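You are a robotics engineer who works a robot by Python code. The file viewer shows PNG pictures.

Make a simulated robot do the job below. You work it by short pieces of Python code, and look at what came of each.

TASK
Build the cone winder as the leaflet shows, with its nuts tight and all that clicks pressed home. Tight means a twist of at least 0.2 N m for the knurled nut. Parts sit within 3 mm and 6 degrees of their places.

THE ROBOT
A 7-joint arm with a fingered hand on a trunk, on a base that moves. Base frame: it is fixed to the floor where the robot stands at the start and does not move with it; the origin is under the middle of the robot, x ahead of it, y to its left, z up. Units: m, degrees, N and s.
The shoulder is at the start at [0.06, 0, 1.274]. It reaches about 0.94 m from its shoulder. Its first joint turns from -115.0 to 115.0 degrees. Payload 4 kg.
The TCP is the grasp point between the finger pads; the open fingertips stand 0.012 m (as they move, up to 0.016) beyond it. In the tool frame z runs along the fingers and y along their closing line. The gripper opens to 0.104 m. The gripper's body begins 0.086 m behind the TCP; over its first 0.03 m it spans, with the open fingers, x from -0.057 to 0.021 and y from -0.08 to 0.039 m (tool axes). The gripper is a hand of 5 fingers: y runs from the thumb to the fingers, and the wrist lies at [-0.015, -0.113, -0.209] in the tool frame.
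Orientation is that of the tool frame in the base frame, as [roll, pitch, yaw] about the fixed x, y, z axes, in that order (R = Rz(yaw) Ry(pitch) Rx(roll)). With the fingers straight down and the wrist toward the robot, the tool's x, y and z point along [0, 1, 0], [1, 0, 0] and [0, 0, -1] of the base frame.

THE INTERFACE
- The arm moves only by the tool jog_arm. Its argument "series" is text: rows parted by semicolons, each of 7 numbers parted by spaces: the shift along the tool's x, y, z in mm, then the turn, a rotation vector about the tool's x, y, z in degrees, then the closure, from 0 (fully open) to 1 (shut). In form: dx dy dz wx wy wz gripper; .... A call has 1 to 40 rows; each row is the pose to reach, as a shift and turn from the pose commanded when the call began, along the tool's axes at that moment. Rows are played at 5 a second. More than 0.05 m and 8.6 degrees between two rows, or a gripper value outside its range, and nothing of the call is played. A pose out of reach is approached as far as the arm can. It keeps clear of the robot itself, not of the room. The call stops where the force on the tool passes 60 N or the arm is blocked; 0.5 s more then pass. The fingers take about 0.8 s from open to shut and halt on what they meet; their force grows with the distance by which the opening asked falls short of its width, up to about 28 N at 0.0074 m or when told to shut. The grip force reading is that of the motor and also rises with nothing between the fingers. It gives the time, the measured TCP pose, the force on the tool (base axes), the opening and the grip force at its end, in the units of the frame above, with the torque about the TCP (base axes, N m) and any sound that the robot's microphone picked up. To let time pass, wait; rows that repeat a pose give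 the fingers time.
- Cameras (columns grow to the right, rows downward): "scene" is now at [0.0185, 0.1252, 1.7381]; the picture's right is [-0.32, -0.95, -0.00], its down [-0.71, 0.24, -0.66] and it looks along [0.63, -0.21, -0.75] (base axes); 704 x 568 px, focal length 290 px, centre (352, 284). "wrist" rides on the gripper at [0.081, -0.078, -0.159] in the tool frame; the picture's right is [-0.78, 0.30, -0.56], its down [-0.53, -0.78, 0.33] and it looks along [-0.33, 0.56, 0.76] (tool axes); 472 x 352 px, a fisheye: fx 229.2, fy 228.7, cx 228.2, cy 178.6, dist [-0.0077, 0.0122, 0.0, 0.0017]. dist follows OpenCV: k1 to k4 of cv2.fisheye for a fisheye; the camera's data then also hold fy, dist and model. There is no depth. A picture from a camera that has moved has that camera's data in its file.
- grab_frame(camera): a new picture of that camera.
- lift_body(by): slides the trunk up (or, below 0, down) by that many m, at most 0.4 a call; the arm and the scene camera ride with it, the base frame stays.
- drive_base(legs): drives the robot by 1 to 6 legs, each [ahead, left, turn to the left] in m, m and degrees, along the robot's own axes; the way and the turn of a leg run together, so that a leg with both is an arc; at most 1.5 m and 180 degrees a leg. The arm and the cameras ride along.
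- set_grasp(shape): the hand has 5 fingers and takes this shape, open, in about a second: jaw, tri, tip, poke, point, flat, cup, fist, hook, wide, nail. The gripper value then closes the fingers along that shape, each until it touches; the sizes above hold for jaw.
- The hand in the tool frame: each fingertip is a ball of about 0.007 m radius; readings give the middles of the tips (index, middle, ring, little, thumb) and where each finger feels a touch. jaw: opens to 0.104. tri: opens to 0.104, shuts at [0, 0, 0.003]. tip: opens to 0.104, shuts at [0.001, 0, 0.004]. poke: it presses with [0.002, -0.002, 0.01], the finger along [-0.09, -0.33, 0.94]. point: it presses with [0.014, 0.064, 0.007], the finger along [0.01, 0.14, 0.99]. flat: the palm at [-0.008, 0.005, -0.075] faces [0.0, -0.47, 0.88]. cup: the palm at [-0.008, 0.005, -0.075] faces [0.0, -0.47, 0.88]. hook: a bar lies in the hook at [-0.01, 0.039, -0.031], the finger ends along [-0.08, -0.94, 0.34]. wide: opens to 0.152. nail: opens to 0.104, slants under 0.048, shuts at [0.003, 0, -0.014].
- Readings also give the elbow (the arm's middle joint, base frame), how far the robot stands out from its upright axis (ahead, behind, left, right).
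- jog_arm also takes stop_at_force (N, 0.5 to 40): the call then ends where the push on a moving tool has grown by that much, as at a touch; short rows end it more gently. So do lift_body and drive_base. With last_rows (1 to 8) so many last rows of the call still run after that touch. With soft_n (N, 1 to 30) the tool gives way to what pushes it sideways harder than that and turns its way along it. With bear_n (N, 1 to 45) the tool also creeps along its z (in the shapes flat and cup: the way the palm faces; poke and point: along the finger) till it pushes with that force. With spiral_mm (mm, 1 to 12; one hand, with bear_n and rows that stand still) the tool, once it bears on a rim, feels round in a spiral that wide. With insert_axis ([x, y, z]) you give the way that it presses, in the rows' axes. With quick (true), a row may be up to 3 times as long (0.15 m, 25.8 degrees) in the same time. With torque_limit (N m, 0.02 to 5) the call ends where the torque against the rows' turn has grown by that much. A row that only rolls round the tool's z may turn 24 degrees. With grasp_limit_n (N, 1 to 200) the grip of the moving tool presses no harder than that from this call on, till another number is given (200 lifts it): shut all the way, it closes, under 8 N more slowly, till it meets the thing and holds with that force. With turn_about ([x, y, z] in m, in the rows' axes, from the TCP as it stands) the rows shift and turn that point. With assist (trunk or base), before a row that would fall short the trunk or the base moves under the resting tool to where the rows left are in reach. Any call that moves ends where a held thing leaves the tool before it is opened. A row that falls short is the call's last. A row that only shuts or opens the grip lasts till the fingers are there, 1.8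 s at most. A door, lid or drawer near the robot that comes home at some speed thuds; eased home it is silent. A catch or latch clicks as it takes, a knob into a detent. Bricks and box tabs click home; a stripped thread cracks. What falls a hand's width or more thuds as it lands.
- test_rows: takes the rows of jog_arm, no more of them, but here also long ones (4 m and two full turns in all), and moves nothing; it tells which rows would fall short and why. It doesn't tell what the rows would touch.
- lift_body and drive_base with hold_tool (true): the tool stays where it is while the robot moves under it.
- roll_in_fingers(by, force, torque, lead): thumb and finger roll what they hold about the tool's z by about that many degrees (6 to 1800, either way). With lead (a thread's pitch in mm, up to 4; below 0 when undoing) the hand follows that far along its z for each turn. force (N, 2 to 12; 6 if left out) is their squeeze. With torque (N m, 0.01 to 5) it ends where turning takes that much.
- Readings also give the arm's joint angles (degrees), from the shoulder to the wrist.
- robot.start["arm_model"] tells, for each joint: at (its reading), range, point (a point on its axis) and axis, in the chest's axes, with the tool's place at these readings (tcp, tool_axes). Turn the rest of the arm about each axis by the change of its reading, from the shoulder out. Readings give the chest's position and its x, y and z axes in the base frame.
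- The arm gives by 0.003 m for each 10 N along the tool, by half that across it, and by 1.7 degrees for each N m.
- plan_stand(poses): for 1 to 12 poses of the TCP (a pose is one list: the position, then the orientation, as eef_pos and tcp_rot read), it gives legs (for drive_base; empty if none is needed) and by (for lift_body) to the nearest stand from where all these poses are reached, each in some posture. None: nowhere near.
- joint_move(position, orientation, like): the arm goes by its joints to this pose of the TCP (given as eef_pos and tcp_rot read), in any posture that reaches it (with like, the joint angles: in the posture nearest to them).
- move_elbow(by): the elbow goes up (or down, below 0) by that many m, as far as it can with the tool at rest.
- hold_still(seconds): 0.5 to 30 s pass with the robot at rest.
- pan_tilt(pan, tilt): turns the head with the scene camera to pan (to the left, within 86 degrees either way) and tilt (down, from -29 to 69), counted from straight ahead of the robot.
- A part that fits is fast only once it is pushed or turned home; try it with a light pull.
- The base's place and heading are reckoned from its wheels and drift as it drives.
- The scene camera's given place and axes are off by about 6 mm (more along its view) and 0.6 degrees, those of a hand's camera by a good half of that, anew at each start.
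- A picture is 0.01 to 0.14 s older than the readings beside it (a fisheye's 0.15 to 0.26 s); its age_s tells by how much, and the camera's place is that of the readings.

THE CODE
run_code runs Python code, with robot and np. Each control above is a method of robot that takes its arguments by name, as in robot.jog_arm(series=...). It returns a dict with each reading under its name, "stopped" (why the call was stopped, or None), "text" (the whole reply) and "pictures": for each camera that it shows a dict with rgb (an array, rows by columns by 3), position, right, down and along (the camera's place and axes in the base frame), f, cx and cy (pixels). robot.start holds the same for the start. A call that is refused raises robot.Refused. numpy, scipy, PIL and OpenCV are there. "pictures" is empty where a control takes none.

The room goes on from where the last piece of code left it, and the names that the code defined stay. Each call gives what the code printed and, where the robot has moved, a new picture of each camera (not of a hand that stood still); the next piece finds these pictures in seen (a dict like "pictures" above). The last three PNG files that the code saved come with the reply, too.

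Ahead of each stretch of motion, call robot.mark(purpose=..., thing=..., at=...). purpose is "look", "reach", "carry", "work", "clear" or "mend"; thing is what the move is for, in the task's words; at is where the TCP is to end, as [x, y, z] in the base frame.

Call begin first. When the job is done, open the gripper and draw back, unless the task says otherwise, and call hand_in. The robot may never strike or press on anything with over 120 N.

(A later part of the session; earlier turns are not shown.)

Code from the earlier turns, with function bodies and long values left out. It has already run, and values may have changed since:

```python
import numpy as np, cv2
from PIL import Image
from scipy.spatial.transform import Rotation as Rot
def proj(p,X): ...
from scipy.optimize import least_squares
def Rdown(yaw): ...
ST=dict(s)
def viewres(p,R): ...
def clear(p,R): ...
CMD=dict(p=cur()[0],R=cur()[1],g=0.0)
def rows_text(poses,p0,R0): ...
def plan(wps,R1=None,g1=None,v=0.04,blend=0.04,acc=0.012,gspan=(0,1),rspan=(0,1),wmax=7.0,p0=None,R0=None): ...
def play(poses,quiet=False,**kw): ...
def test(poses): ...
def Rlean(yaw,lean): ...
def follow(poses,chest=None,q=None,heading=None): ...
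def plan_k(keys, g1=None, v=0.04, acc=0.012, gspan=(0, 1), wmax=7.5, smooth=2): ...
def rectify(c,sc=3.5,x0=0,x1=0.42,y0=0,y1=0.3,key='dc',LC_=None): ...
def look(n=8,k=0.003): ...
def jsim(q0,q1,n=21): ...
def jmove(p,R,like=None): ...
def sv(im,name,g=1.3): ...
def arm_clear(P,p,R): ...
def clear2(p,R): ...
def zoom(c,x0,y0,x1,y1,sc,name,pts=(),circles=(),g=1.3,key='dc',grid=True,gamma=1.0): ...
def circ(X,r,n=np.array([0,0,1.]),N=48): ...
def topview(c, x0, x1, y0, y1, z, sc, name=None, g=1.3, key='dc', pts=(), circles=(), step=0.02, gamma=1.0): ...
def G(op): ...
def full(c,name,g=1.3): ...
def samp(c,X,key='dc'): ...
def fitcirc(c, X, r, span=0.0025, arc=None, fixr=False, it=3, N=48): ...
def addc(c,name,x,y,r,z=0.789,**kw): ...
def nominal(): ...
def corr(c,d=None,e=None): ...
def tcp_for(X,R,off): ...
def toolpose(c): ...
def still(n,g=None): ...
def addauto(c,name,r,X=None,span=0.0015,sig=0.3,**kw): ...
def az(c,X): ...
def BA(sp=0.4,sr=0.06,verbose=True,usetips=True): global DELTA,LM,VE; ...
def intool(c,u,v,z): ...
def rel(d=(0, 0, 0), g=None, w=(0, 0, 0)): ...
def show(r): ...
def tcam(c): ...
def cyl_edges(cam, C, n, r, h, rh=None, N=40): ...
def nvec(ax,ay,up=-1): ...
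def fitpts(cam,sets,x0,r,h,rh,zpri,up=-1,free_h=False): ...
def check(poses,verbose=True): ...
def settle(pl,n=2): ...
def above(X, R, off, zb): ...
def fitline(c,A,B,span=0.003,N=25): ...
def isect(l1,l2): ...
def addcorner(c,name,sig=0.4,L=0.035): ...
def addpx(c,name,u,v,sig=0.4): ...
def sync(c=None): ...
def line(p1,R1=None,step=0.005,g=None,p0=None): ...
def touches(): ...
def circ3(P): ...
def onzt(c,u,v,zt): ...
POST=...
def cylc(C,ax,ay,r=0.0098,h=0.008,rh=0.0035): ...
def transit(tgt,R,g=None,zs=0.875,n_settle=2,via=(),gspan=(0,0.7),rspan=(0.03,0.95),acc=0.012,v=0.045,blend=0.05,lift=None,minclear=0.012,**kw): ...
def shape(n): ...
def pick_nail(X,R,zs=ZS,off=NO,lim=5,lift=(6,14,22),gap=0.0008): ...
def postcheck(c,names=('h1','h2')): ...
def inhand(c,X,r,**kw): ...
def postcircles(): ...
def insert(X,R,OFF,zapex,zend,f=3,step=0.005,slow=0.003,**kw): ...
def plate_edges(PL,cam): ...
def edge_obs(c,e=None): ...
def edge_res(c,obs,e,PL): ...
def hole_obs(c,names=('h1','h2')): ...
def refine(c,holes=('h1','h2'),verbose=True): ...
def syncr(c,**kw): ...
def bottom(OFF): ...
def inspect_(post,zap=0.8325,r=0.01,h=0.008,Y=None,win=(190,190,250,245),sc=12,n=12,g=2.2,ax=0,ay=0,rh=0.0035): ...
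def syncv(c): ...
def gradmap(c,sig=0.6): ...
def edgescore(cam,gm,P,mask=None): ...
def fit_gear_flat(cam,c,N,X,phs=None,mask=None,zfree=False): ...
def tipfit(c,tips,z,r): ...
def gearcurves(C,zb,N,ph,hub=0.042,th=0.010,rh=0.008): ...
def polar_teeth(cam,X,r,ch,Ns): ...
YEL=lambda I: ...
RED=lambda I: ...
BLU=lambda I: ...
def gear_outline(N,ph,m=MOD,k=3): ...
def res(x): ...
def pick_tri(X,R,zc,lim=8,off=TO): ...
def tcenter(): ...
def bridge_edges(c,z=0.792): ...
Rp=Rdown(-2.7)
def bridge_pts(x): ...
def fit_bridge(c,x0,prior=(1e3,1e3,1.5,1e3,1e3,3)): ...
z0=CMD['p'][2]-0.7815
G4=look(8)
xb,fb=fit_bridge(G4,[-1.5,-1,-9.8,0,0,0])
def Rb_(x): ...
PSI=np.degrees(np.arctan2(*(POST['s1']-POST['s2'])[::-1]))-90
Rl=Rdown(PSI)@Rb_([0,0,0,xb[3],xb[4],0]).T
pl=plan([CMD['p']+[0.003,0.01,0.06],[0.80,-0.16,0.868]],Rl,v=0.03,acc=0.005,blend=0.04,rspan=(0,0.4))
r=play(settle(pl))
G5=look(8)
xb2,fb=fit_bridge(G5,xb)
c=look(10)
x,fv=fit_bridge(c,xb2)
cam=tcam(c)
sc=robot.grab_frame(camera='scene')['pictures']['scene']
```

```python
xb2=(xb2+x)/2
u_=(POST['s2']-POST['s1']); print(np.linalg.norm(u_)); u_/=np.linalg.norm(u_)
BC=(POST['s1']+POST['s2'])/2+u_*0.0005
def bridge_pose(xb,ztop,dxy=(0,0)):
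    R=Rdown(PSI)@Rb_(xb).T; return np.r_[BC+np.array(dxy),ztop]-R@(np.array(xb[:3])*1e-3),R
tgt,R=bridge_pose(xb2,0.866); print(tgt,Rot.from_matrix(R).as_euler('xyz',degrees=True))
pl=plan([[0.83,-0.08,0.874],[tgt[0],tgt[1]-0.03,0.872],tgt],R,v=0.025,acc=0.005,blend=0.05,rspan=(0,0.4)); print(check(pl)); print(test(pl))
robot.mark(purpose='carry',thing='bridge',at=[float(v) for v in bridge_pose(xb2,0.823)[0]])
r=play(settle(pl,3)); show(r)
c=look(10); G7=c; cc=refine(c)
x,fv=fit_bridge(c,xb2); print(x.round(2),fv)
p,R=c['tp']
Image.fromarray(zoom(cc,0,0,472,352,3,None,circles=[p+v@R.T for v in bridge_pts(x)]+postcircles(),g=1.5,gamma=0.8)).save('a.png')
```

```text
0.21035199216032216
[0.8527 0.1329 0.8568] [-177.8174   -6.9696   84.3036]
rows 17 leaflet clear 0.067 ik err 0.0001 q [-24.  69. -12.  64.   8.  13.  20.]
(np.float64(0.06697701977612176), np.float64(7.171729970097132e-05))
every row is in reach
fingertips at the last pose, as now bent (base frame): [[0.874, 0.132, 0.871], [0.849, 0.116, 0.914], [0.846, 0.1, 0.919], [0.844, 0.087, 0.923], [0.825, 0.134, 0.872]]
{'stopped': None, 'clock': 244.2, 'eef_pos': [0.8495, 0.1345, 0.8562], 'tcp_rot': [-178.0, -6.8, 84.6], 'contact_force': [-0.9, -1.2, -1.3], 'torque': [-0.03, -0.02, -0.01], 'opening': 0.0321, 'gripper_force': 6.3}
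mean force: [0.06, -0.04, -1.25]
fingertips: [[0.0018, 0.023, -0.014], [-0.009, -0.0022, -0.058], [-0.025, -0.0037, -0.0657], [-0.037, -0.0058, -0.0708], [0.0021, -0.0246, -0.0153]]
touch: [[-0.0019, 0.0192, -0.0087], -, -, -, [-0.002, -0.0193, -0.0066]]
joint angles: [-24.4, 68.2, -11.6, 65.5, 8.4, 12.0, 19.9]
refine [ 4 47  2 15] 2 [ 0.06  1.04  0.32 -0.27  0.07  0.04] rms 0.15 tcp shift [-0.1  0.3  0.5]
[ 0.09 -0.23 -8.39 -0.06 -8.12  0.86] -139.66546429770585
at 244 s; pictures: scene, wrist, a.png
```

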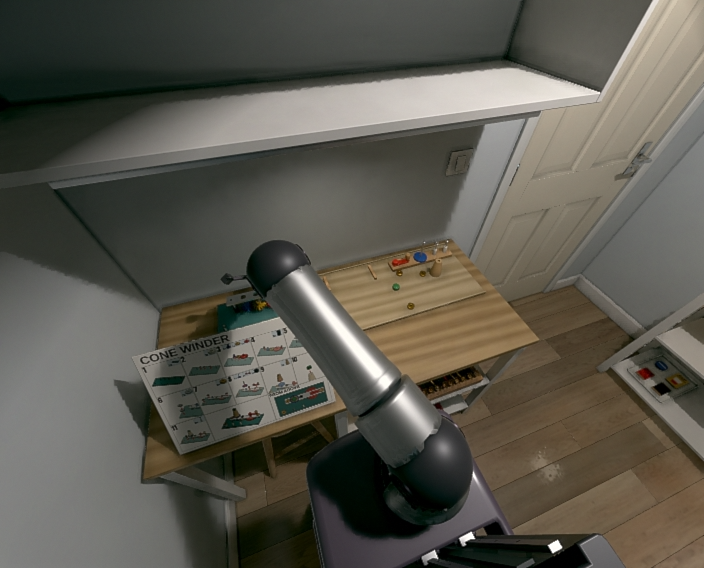

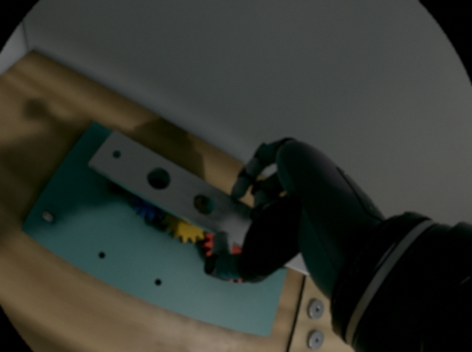

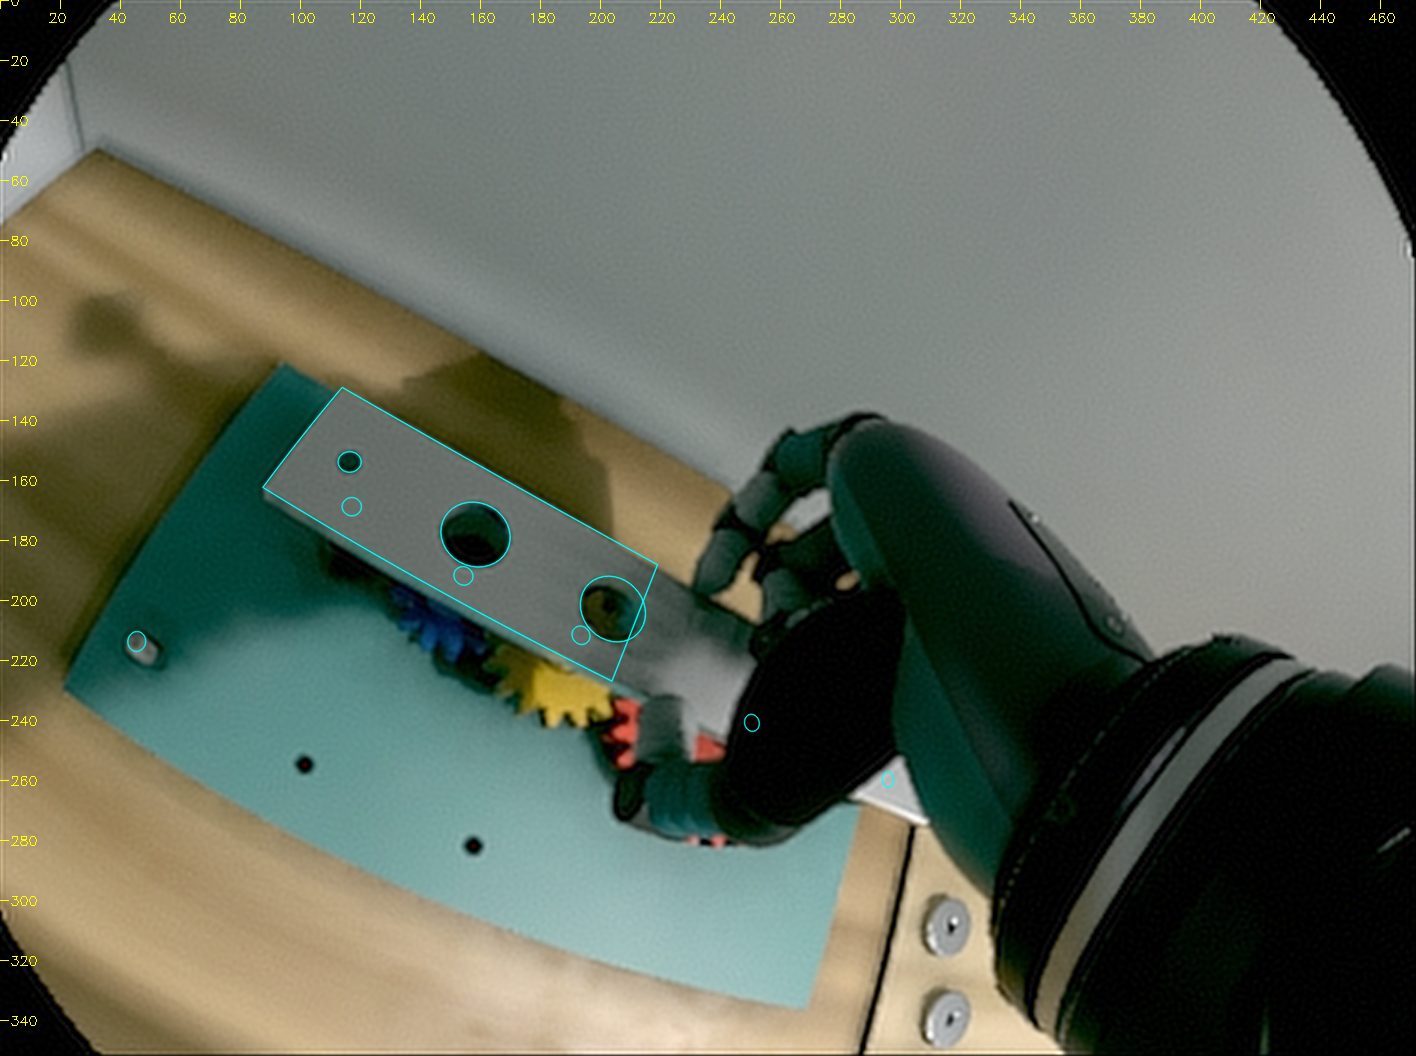

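```python
xb3=x.copy()
cam=tcam(G7)
Image.fromarray(np.vstack([zoom(cam,80,120,250,250,8,None,g=3,gamma=0.8),zoom(cam,80,120,250,250,8,None,circles=bridge_pts(xb3),g=3,gamma=0.8)])).save('a.png')
Image.fromarray(np.vstack([zoom(cam,260,230,340,300,10,None,g=1.6,gamma=0.8)])).save('b.png')
def bw(x,t,pose): 
    p,R=pose; return p+R@(np.array(x[:3])*1e-3+Rb_(x)@[0.106-t,0,0])
for t,n in((0,'s1'),(0.040,'a1'),(0.0823,'a2'),(0.1489,'a3'),(0.211,'s2')):
    X=bw(xb3,t,G7['tp']); print(n,((X[:2]-POST[n])*1e3).round(1),X[2].round(4))
```

```text
s1 [0.5 1.8] 0.8636
a1 [0.  2.3] 0.8646
a2 [-1.5  1.5] 0.8658
a3 [-1.2  1.7] 0.8676
s2 [-2.   1.4] 0.8692
at 244 s; pictures: b.png
```

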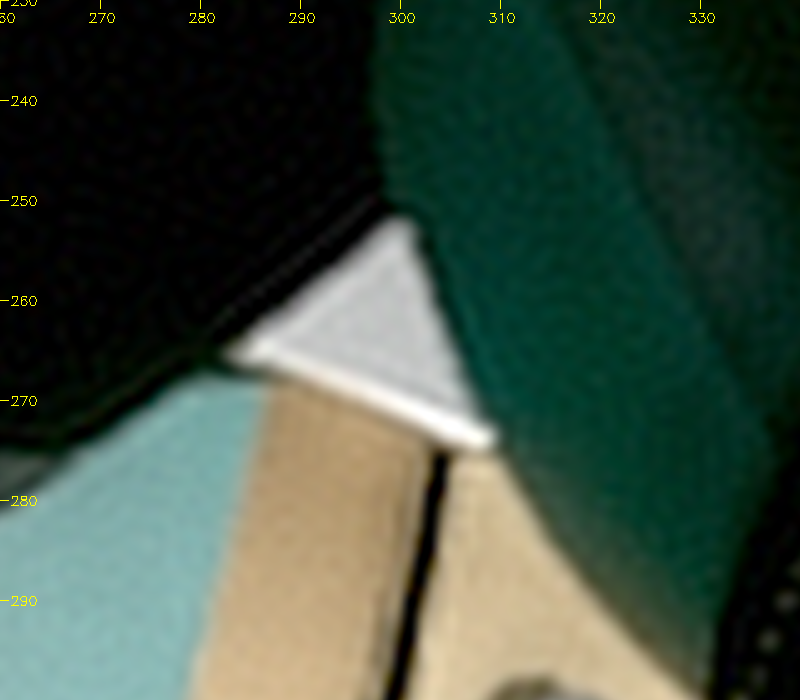

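View a.png

```text
The path a.png is not an absolute path, it should start with `/`. Maybe you meant /a.png?
```

```python
import os; print(os.getcwd())
Image.fromarray(zoom(cam,80,120,250,250,8,None,g=2.2,gamma=0.8)).save('c.png')
Image.fromarray(zoom(cam,80,120,250,250,8,None,circles=bridge_pts(xb3),g=2.2,gamma=0.8)).save('d.png')
```

```text
/workdir/runs/start0
at 244 s; pictures: c.png, d.png
```

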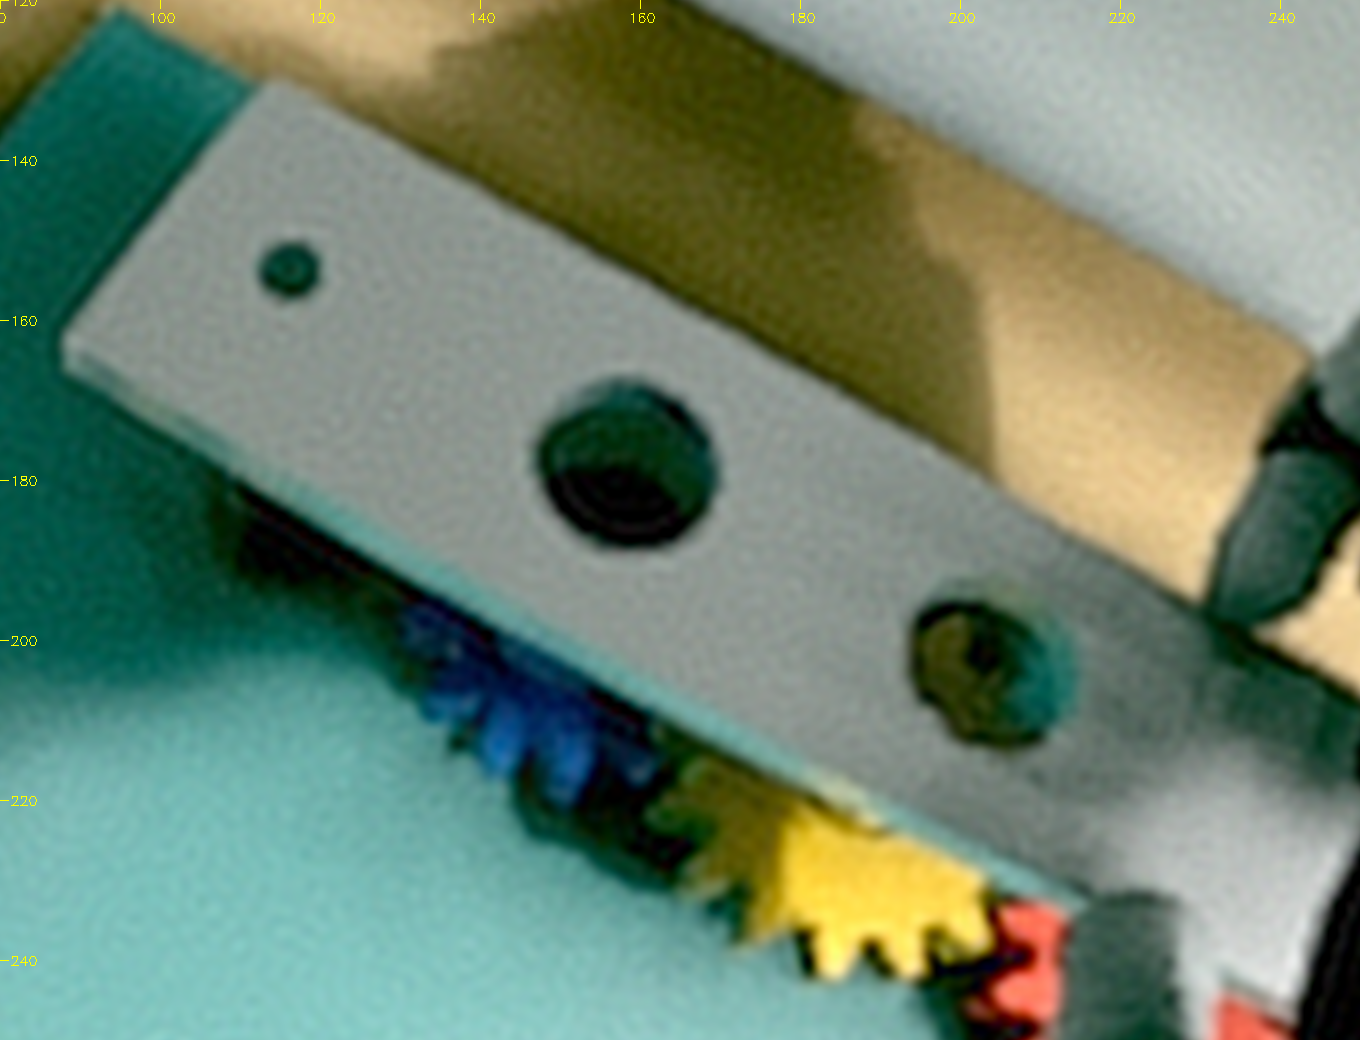

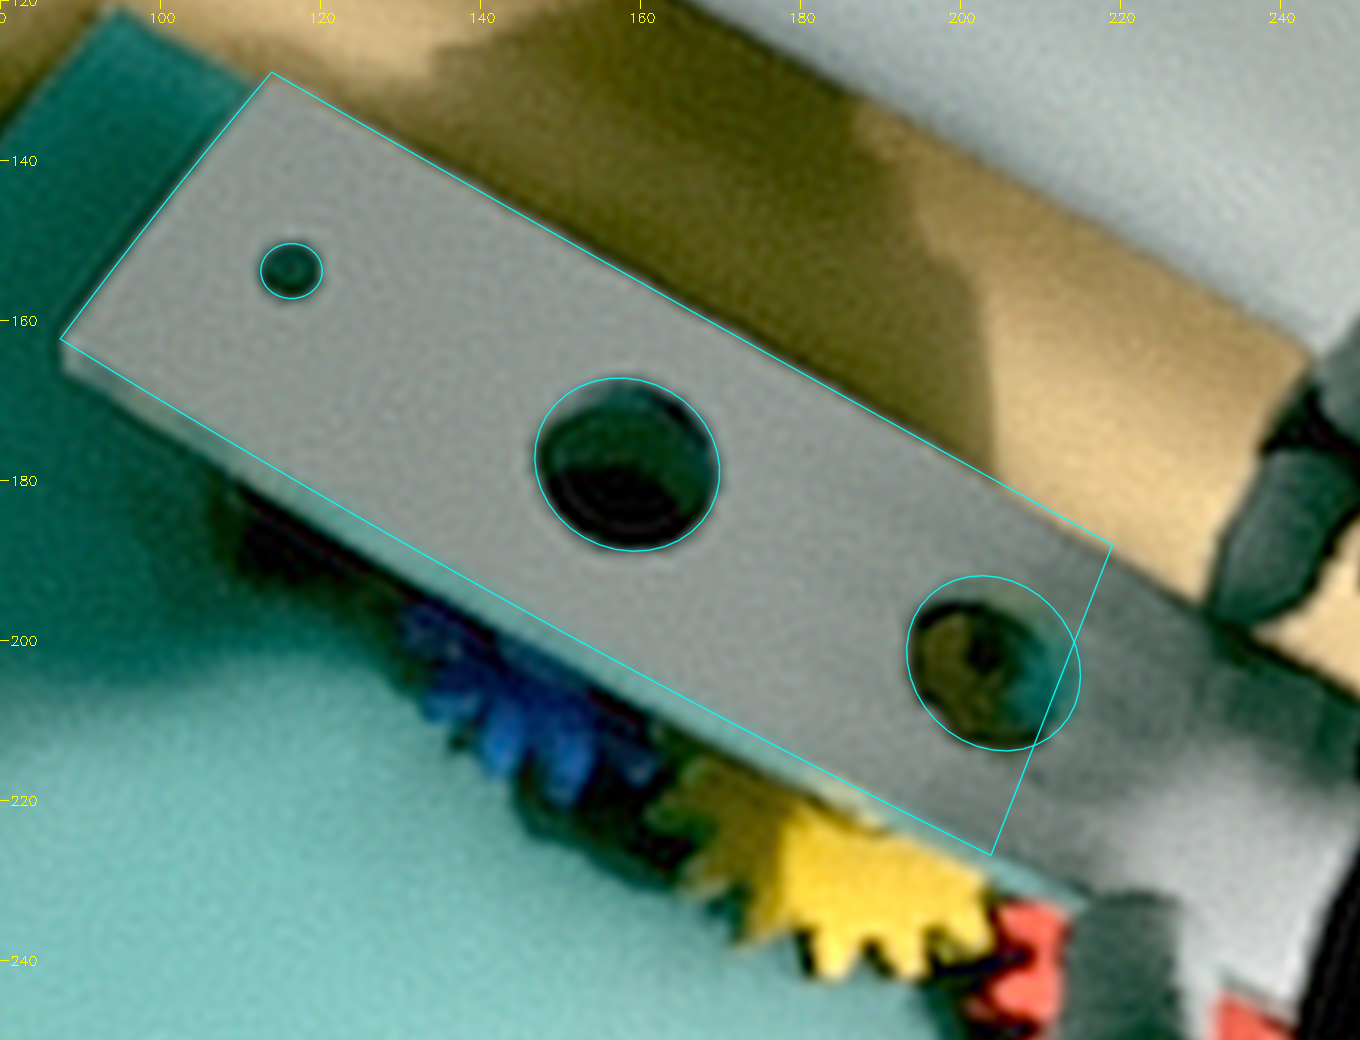

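```python
def bmodel(x):
    # x: pose(6), W, T, overhang, rbig, t1, t2 (mm)
    W,T,OV,rb,t1,t2=x[6:12]*1e-3
    Rb=Rb_(x); o=np.array(x[:3])*1e-3; f=lambda P:o+np.asarray(P)@Rb.T
    def seg(a,b,n): t=np.linspace(0,1,n)[:,None]; return f(np.array(a)*(1-t)+np.array(b)*t)
    def arc(t,r,a0,a1,n,z=0): a=np.radians(np.linspace(a0,a1,n)); return f(np.stack([0.106-t+r*np.cos(a),r*np.sin(a),0*a+z],1))
    xe=0.106+OV
    return [seg([xe-.004,W/2,0],[0.008,W/2,0],40),seg([xe,W/2-.003,0],[xe,-W/2+.003,0],14),seg([xe-.004,-W/2,T],[0.015,-W/2,T],30),seg([xe-.02,-W/2,0],[0.015,-W/2,0],20),
            arc(0,0.003,180,360,8),arc(t1,rb,170,370,20),arc(t2,rb,200,390,20),arc(t1,rb,0,170,12),seg([-0.082,-W/2,T],[-0.108,-W/2,T],10)]
from scipy.ndimage import map_coordinates
def edgepts(c,cam,P,span=1.6):
    uv=proj(cam,P); t=np.gradient(uv,axis=0); t/=np.linalg.norm(t,axis=1)[:,None]; n=np.stack([-t[:,1],t[:,0]],1); s=np.linspace(-span,span,33)
    Q=uv[:,None]+s[None,:,None]*n[:,None]
    I=np.stack([map_coordinates(c['dc'][...,k],[Q[...,1],Q[...,0]],order=3) for k in range(3)],-1); I=np.sqrt(np.clip(I,1,None)) if False else I
    g=np.linalg.norm(np.gradient(I,axis=1),axis=2); j=g[:,1:-1].argmax(1)+1; return Q[np.arange(len(P)),j],n
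def fitb(c,x0,ymid=0.0,fix=False,use=None):
    cam=tcam(c); x=np.array(x0,float)
    for it in range(3):
        E=[edgepts(c,cam,P) for P in bmodel(x)]
        def res(x):
            r=[((proj(cam,P)-e)*n).sum(1)/0.3 for k,(P,(e,n)) in enumerate(zip(bmodel(x),E)) if use is None or k in use]
            return np.r_[np.concatenate(r),(x[1]-ymid)/0.3,(x[6:]-(x0[6:] if fix else np.array([38.3,4.2,15.3,9.3,40.3,82.0])))/(0.02 if fix else np.array([.6,.5,.8,.4,.3,.3]))]
        o=least_squares(res,x,loss='cauchy'); x=o.x
    return x,[np.round(((proj(cam,P)-e)*n).sum(1).mean(),2) for P,(e,n) in zip(bmodel(x),E)],np.sqrt(np.diag(np.linalg.inv(o.jac.T@o.jac)))
x,rs,sd=fitb(G7,np.r_[xb3,38.3,4.2,15.3,9.3,40.3,82.0]); print(x.round(2),rs,sd.round(2)); xb4=x
for t,n in((0,'s1'),(x[10]/1e3,'a1'),(x[11]/1e3,'a2'),(0.1486,'a3'),(0.2105,'s2')):
    X=bw(x,t,G7['tp']); print(n,((X[:2]-POST[n])*1e3).round(1),X[2].round(4))
Image.fromarray(zoom(cam,80,120,330,290,5.5,None,pts=np.vstack(bmodel(x))[::2],g=1.8,gamma=0.8)).save('d.png')
```

```text
[-0.59  0.39 -7.41 -1.19 -5.87  1.98 38.58  6.16 14.91  9.22 39.54 81.81] [np.float64(-0.07), np.float64(0.04), np.float64(-0.14), np.float64(0.01), np.float64(0.12), np.float64(-0.15), np.float64(0.13), np.float64(-0.17), np.float64(0.21)] [0.29 0.64 1.37 0.32 0.7  1.19 0.48 0.52 0.25 0.09 0.33 0.52]
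s1 [-1.   1.4] 0.8668
a1 [-0.7  2.2] 0.8662
a2 [-1.4  1.4] 0.8657
a3 [0.2 1.3] 0.8648
s2 [0.7 1.1] 0.8639
at 244 s; pictures: d.png
```

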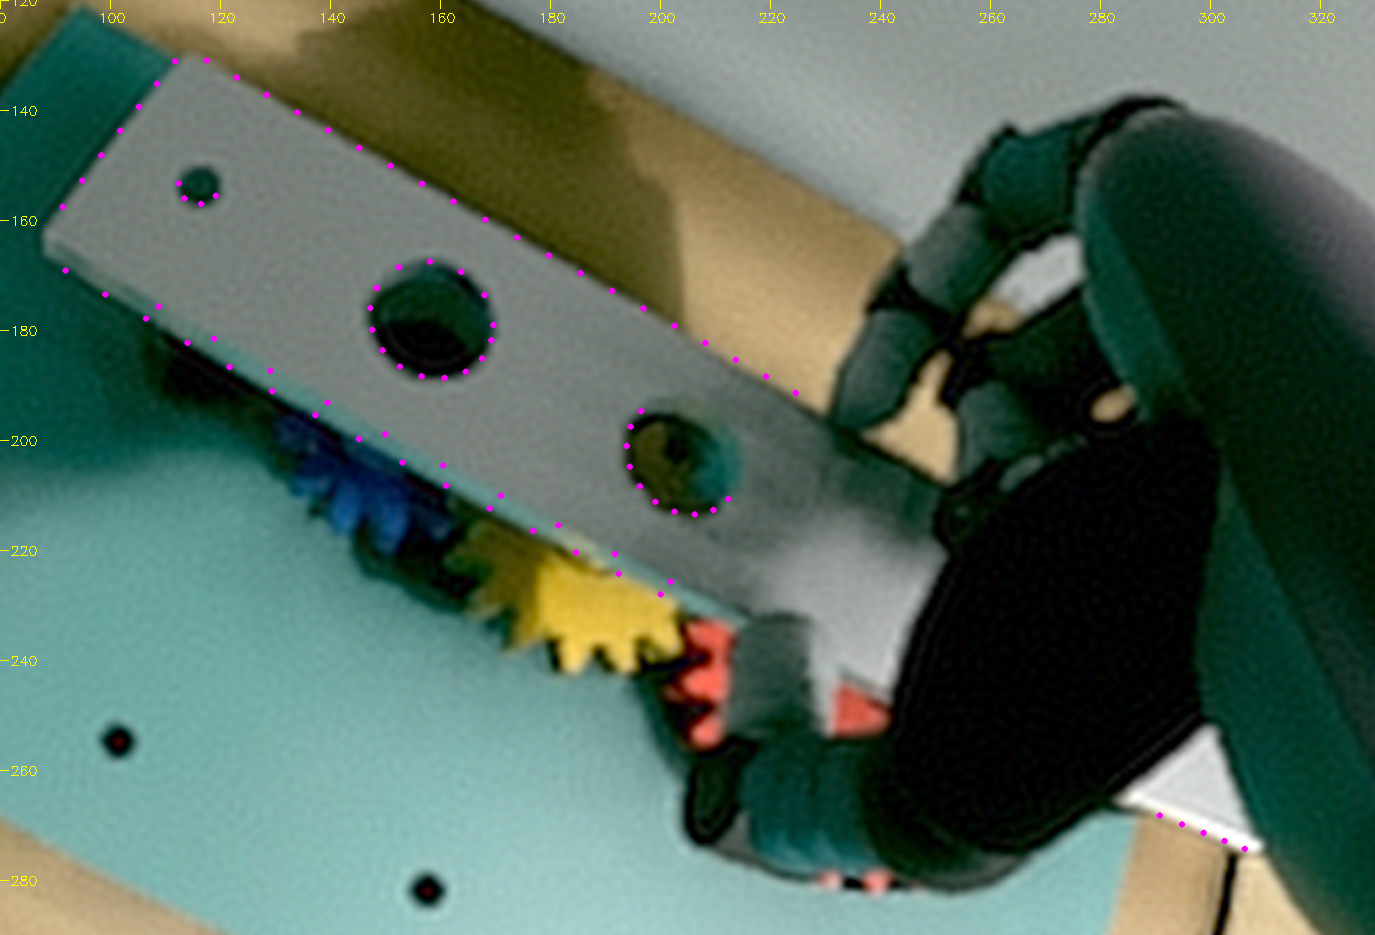

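```python
xm=(xb3+xb4[:6])/2; xm[5]=-0.5; print(xm.round(2))
syncr(G7)
tgt,R=bridge_pose(xm,0.847); print(tgt,Rot.from_matrix(R).as_euler('xyz',degrees=True),CMD['p'])
p1=tgt+[0,0,0.009]
pl=line(p1,R,0.005)+line(tgt,R,0.003,p0=p1)
r=play(settle(pl,2),stop_at_force=2.0); show(r)
c=look(10); G8=c; cc=refine(c); cam=tcam(c)
x,rs,sd=fitb(c,np.r_[xm,xb4[6:]]); print(x.round(2),rs); xb5=x
for t,n in((0,'s1'),(x[10]/1e3,'a1'),(x[11]/1e3,'a2'),(0.1486,'a3'),(0.2105,'s2')):
    X=bw(x,t,c['tp']); print(n,((X[:2]-POST[n])*1e3).round(1),X[2].round(4))
Image.fromarray(zoom(cc,80,120,330,290,5.5,None,circles=postcircles(),g=2,gamma=0.8)).save('d.png')
```

```text
[-0.25  0.08 -7.9  -0.62 -7.   -0.5 ]
refine [ 4 47  2 15] 2 [ 0.06  1.04  0.32 -0.27  0.07  0.04] rms 0.15 tcp shift [-0.1  0.3  0.5]
[0.851  0.1331 0.8392] [-179.5      -6.9951   85.148 ] [0.8503 0.1344 0.8581]
{'stopped': "stopped in row 7: the force on the tool changed by as much as was asked; the commanded pose now lies on the row's line, as far along as the tool got", 'clock': 246.2, 'eef_pos': [0.8513, 0.1314, 0.8408], 'tcp_rot': [-179.2, -7.5, 84.8], 'contact_force': [0.2, -0.7, -1.8], 'torque': [0.03, 0.0, -0.02], 'opening': 0.0325, 'gripper_force': 6.3}
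fingertips: [[0.0018, 0.023, -0.014], [-0.009, -0.0022, -0.058], [-0.025, -0.0037, -0.0657], [-0.037, -0.0058, -0.0708], [0.0021, -0.0246, -0.0153]]
touch: [[-0.002, 0.0186, -0.008], -, -, -, [-0.0022, -0.0195, -0.0069]]
joint angles: [-23.7, 69.9, -10.8, 65.8, 8.5, 8.5, 19.5]
stopped in row 7: the force on the tool changed by as much as was asked; the commanded pose now lies on the row's line, as far along as the tool got
refine [ 7 49  9 16] 2 [ 0.88  1.27 -0.79 -0.47  0.04  0.11] rms 0.49 tcp shift [ 0.9 -0.  -0.3]
[-0.15 -0.14 -7.93 -1.92 -4.91 -2.23 38.12  7.57 15.32  9.   40.23 82.4 ] [np.float64(0.09), np.float64(0.05), np.float64(0.01), np.float64(-0.14), np.float64(0.17), np.float64(-0.01), np.float64(0.12), np.float64(-0.14), np.float64(1.29)]
s1 [-1.8 -0.3] 0.8523
a1 [-1.3 -0.2] 0.8508
a2 [-1.7 -0.9] 0.8493
a3 [ 0.4 -0.4] 0.8468
s2 [ 1.3 -0.6] 0.8445
at 246 s; pictures: scene, wrist, d.png
```

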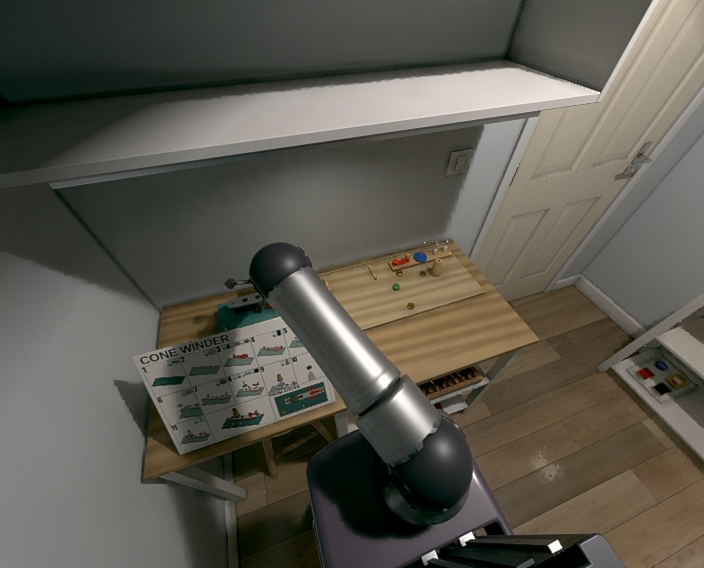

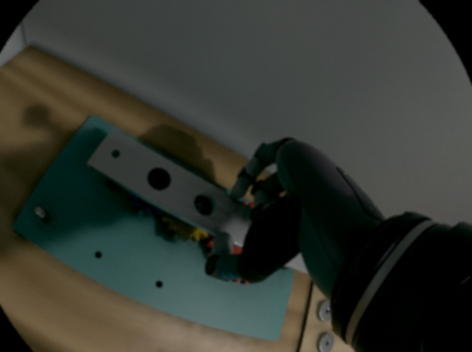

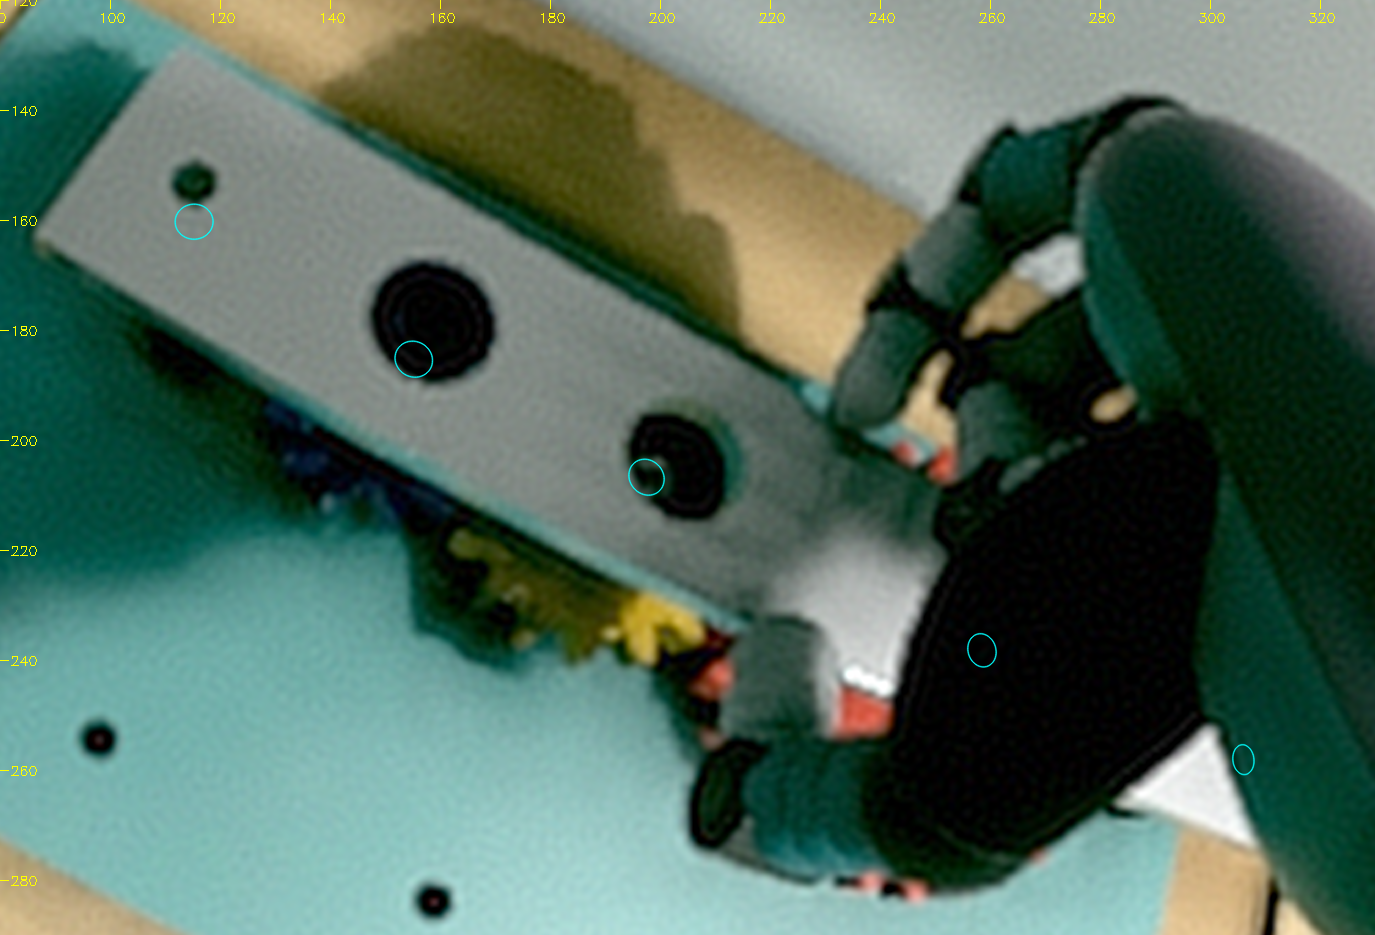

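```python
c=look(30); G8=c; cc=refine(c)
hub=[circ(np.r_[POST['a1'],0.8465],0.008),circ(np.r_[POST['a1'],0.8465],0.0035)]
Image.fromarray(np.hstack([zoom(cc,138,158,178,198,17,None,g=10,gamma=0.7,key='avg'),zoom(cc,138,158,178,198,17,None,g=10,gamma=0.7,circles=hub)])).save('c.png')
Image.fromarray(np.hstack([zoom(corr(G7),260,230,330,290,10,None,g=1.3),zoom(cc,260,230,330,290,10,None,g=1.3)])).save('d.png')
r=robot.hold_still(seconds=0.6); print(r['text'])
```

```text
refine [ 7 49  7 16] 2 [ 0.93  1.3  -0.84 -0.48  0.05  0.11] rms 0.50 tcp shift [ 0.9  0.  -0.4]
clock: 246.9
eef_pos: [0.8507, 0.1312, 0.8416]
tcp_rot: [-179.2, -7.5, 84.8]
contact_force: [-0.9, -0.8, -1.3]
mean force: [0.3, -0.22, -1.44]
torque: [0.0, 0.02, 0.0]
opening: 0.0325
gripper_force: 5.9
shape: nail
fingertips: [[0.0018, 0.023, -0.014], [-0.009, -0.0022, -0.058], [-0.025, -0.0037, -0.0657], [-0.037, -0.0058, -0.0708], [0.0021, -0.0246, -0.0153]]
touch: [[-0.0014, 0.0189, -0.008], -, -, -, [-0.0021, -0.0204, -0.0074]]
joint angles: [-23.7, 69.9, -10.8, 65.8, 8.5, 8.5, 19.5]
elbow: [0.4889, 0.0709, 1.2954]
trunk travel left (down, up): [-0.755, 0.235]
robot x, y, heading: [0.1187, -0.038, -3.5]
stands out: [0.786, 0.276, 0.276, 0.276]
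chest position: [0.1206, -0.0375, 1.1746]
chest axes: [[0.9981, -0.0608, -0.0023], [0.0608, 0.9981, -0.0015], [0.0024, 0.0013, 1.0]]
head pan, tilt: [-18.8, 48.4]
at 247 s; pictures: scene, wrist, c.png, d.png
```

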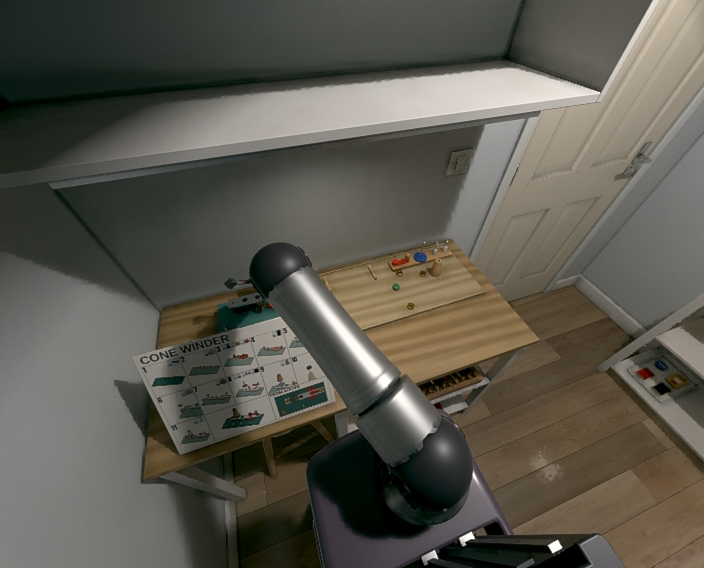

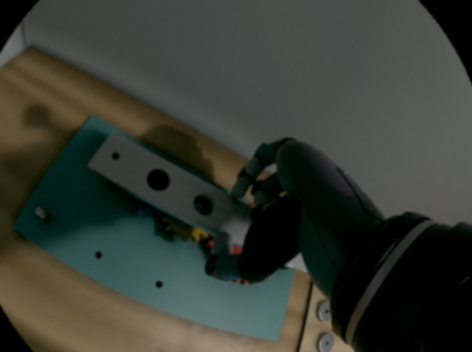

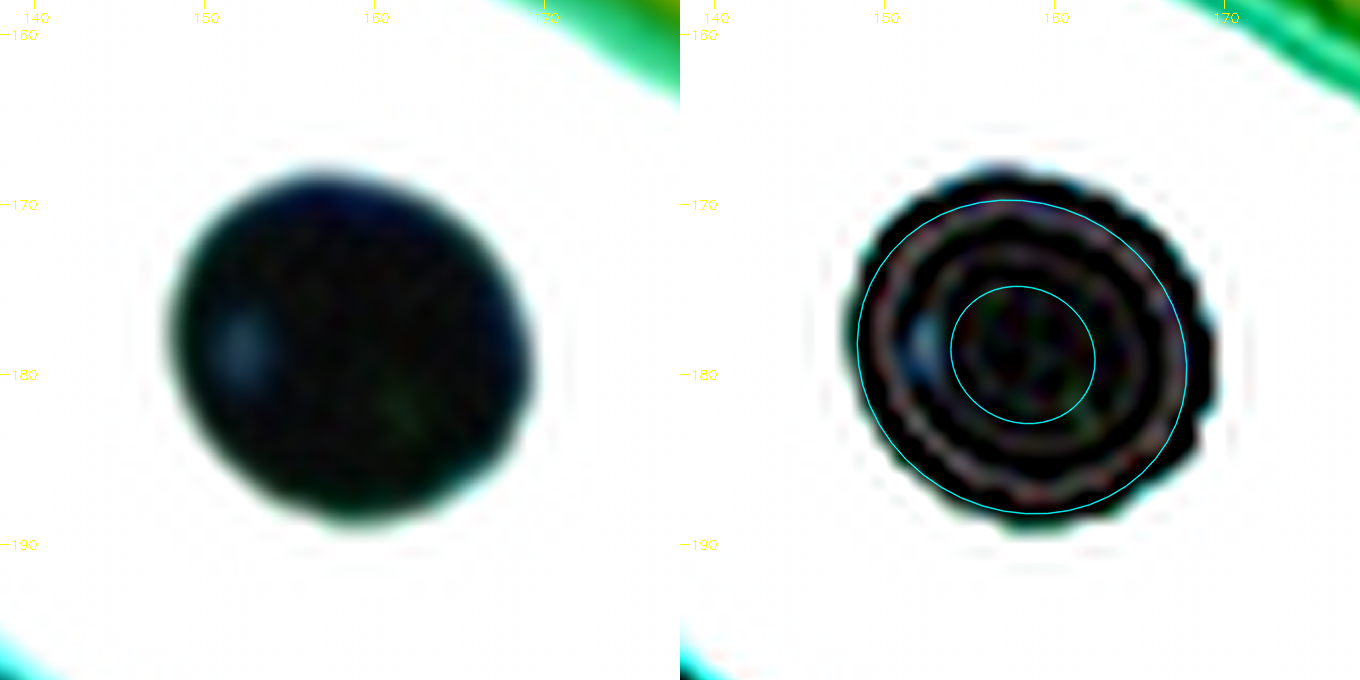

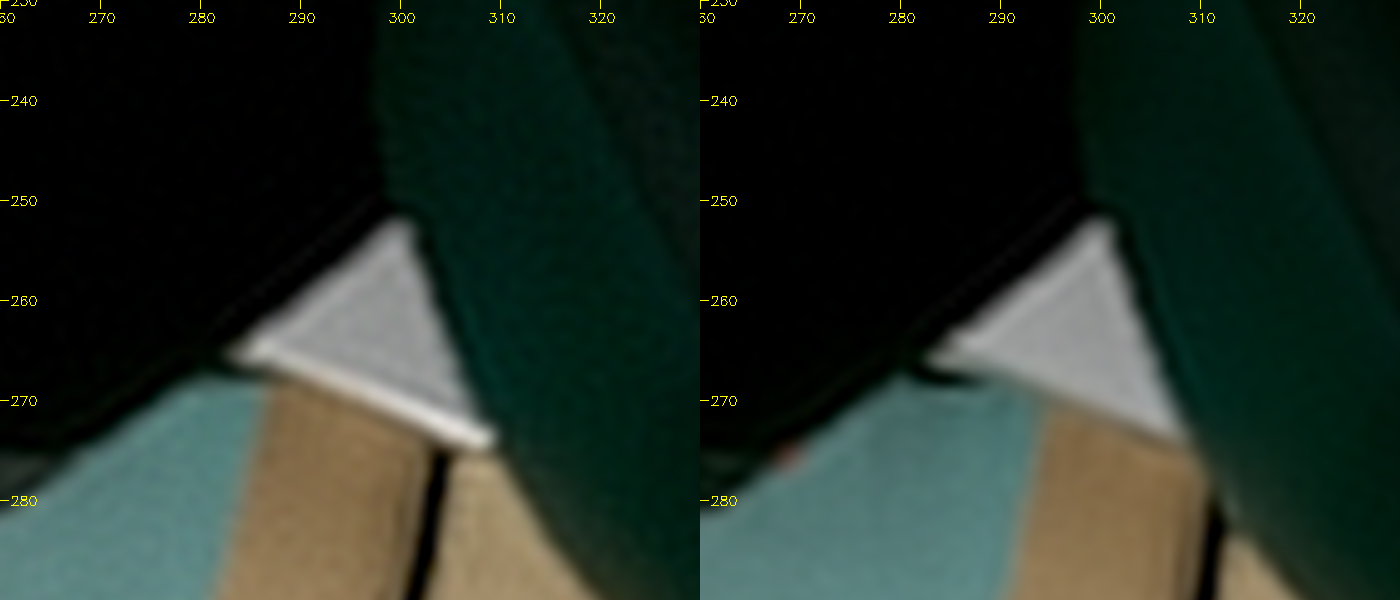

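```python
syncr(G8); print(CMD['p'],Rot.from_matrix(CMD['R']).as_euler('xyz',degrees=True))
R=CMD['R']; tgt=CMD['p']+[0.0002,0.0003,-0.012]
r=play(settle(line(tgt,R,0.002),2),stop_at_force=3.0); show(r)
c=look(10); G9=c; cc=refine(c); cam=tcam(c)
x,rs,sd=fitb(c,np.r_[xm,38.4,5.5,15.1,9.2,40.1,82],fix=True); print(x.round(2),rs); xb6=x
for t,n in((0,'s1'),(x[10]/1e3,'a1'),(x[11]/1e3,'a2'),(0.1486,'a3'),(0.2105,'s2')):
    X=bw(x,t,c['tp']); print(n,((X[:2]-POST[n])*1e3).round(1),X[2].round(4))
Image.fromarray(zoom(cc,80,120,330,290,5.5,None,circles=postcircles(),g=2,gamma=0.8)).save('d.png')
```

```text
refine [ 7 49  7 16] 2 [ 0.93  1.3  -0.84 -0.48  0.05  0.11] rms 0.50 tcp shift [ 0.9  0.  -0.4]
[0.8509 0.1323 0.8405] [-179.3083   -7.0607   84.8146]
{'stopped': None, 'clock': 248.9, 'eef_pos': [0.8517, 0.1328, 0.8287], 'tcp_rot': [-179.2, -7.5, 84.8], 'contact_force': [0.0, -0.6, -0.3], 'torque': [-0.01, 0.03, 0.0], 'opening': 0.0325, 'gripper_force': 6.1}
mean force: [-0.06, 0.31, -1.2]
fingertips: [[0.0018, 0.023, -0.014], [-0.009, -0.0022, -0.058], [-0.025, -0.0037, -0.0657], [-0.037, -0.0058, -0.0708], [0.0021, -0.0246, -0.0153]]
touch: [[-0.0019, 0.0178, -0.0085], -, -, -, [-0.0022, -0.0194, -0.0073]]
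joint angles: [-23.7, 71.5, -10.8, 64.9, 8.6, 7.9, 19.7]
refine [17 43 17 17] 2 [ 0.99  1.81  1.39 -0.33  0.13  0.11] rms 0.35 tcp shift [0.7 1.  1.6]
[-0.44 -0.28 -8.28 -1.78 -8.93 -0.9  38.4   5.5  15.1   9.21 40.1  82.  ] [np.float64(0.02), np.float64(-0.02), np.float64(0.33), np.float64(-0.12), np.float64(-0.09), np.float64(0.09), np.float64(0.3), np.float64(0.76), np.float64(-0.44)]
s1 [-1.5 -0.3] 0.834
a1 [-1. -0.] 0.8352
a2 [-1.4 -0.5] 0.8366
a3 [ 0.6 -0.4] 0.8387
s2 [ 1.5 -0.5] 0.8406
at 249 s; pictures: scene, wrist, d.png
```

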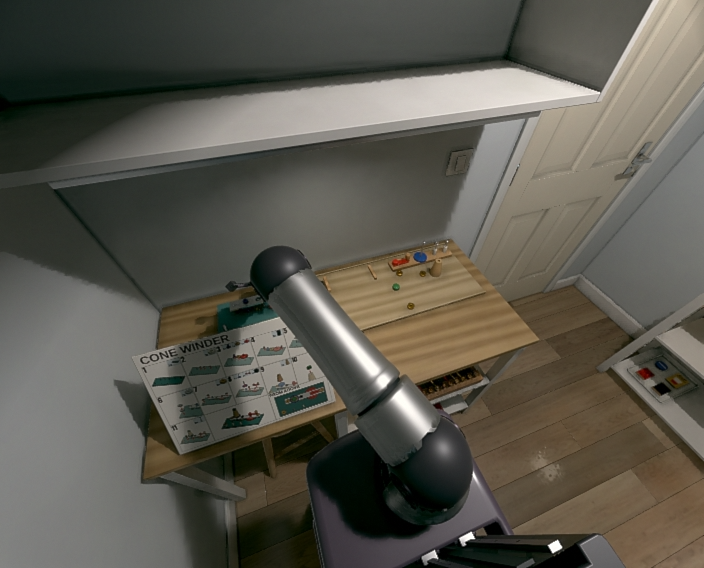

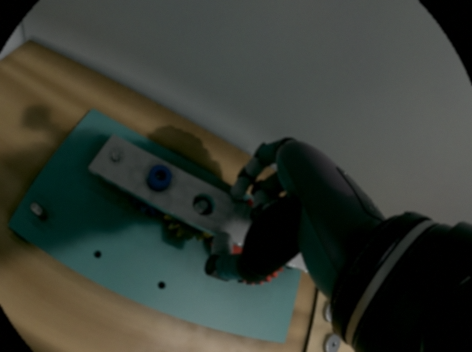

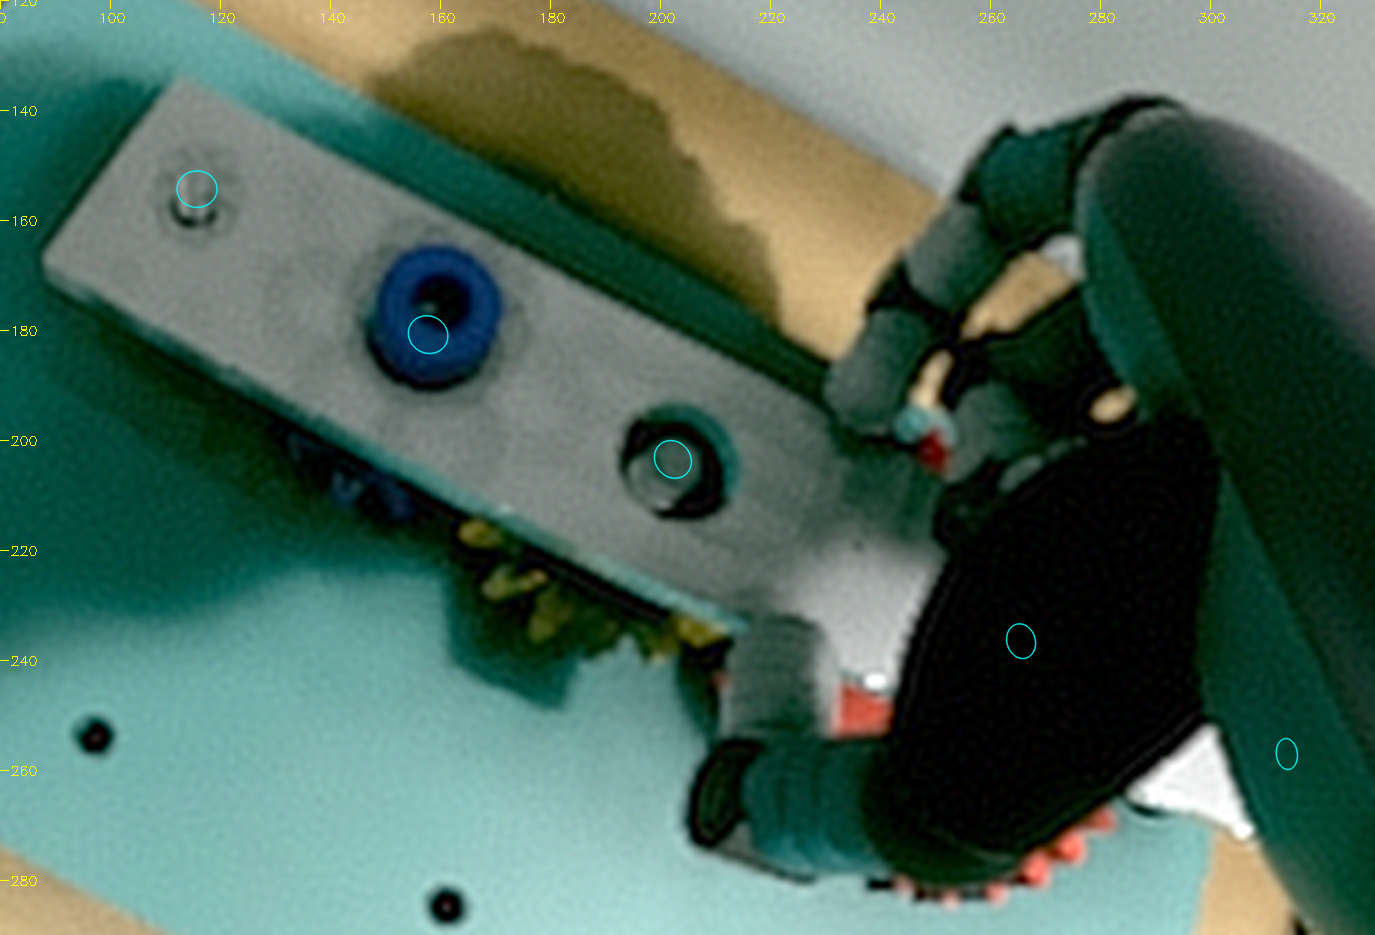

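```python
def fitb2(c,x0):
    cam=tcam(c); x=np.array(x0,float)
    for it in range(3):
        E=[edgepts(c,cam,P) for P in bmodel(x)]
        def res(y):
            xx=np.r_[y,x[6:]]
            r=[((proj(cam,P)-e)*n).sum(1)/0.3 for k,(P,(e,n)) in enumerate(zip(bmodel(xx),E)) if k in (0,1,2,5,6,8)]
            return np.r_[np.concatenate(r),(y[1])/0.3,(bw(xx,0,c['tp'])[:2]-POST['s1'])*1e3/0.3]
        o=least_squares(res,x[:6],loss='soft_l1'); x[:6]=o.x
    return x,o.cost
x,cs=fitb2(G9,xb6); print(x.round(2),cs)
for t,n in((0,'s1'),(x[10]/1e3,'a1'),(x[11]/1e3,'a2'),(0.1486,'a3'),(0.2105,'s2')):
    X=bw(x,t,G9['tp']); print(n,((X[:2]-POST[n])*1e3).round(1),X[2].round(4))
Image.fromarray(np.hstack([zoom(corr(v),275,245,320,285,10,None,g=1.3) for v in (G7,G8,G9)])).save('d.png')
Image.fromarray(np.hstack([zoom(corr(v),95,135,140,180,10,None,g=2.2) for v in (G7,G8,G9)])).save('c.png')
```

```text
[-0.29 -0.51 -8.31 -1.85 -9.04 -1.88 38.4   5.5  15.1   9.21 40.1  82.  ] 113.18494460366145
s1 [-1.6 -0.1] 0.8338
a1 [-1.1  0.2] 0.8351
a2 [-1.6 -0.3] 0.8365
a3 [ 0.3 -0.2] 0.8388
s2 [ 1.1 -0.4] 0.8409
at 249 s; pictures: d.png, c.png
```

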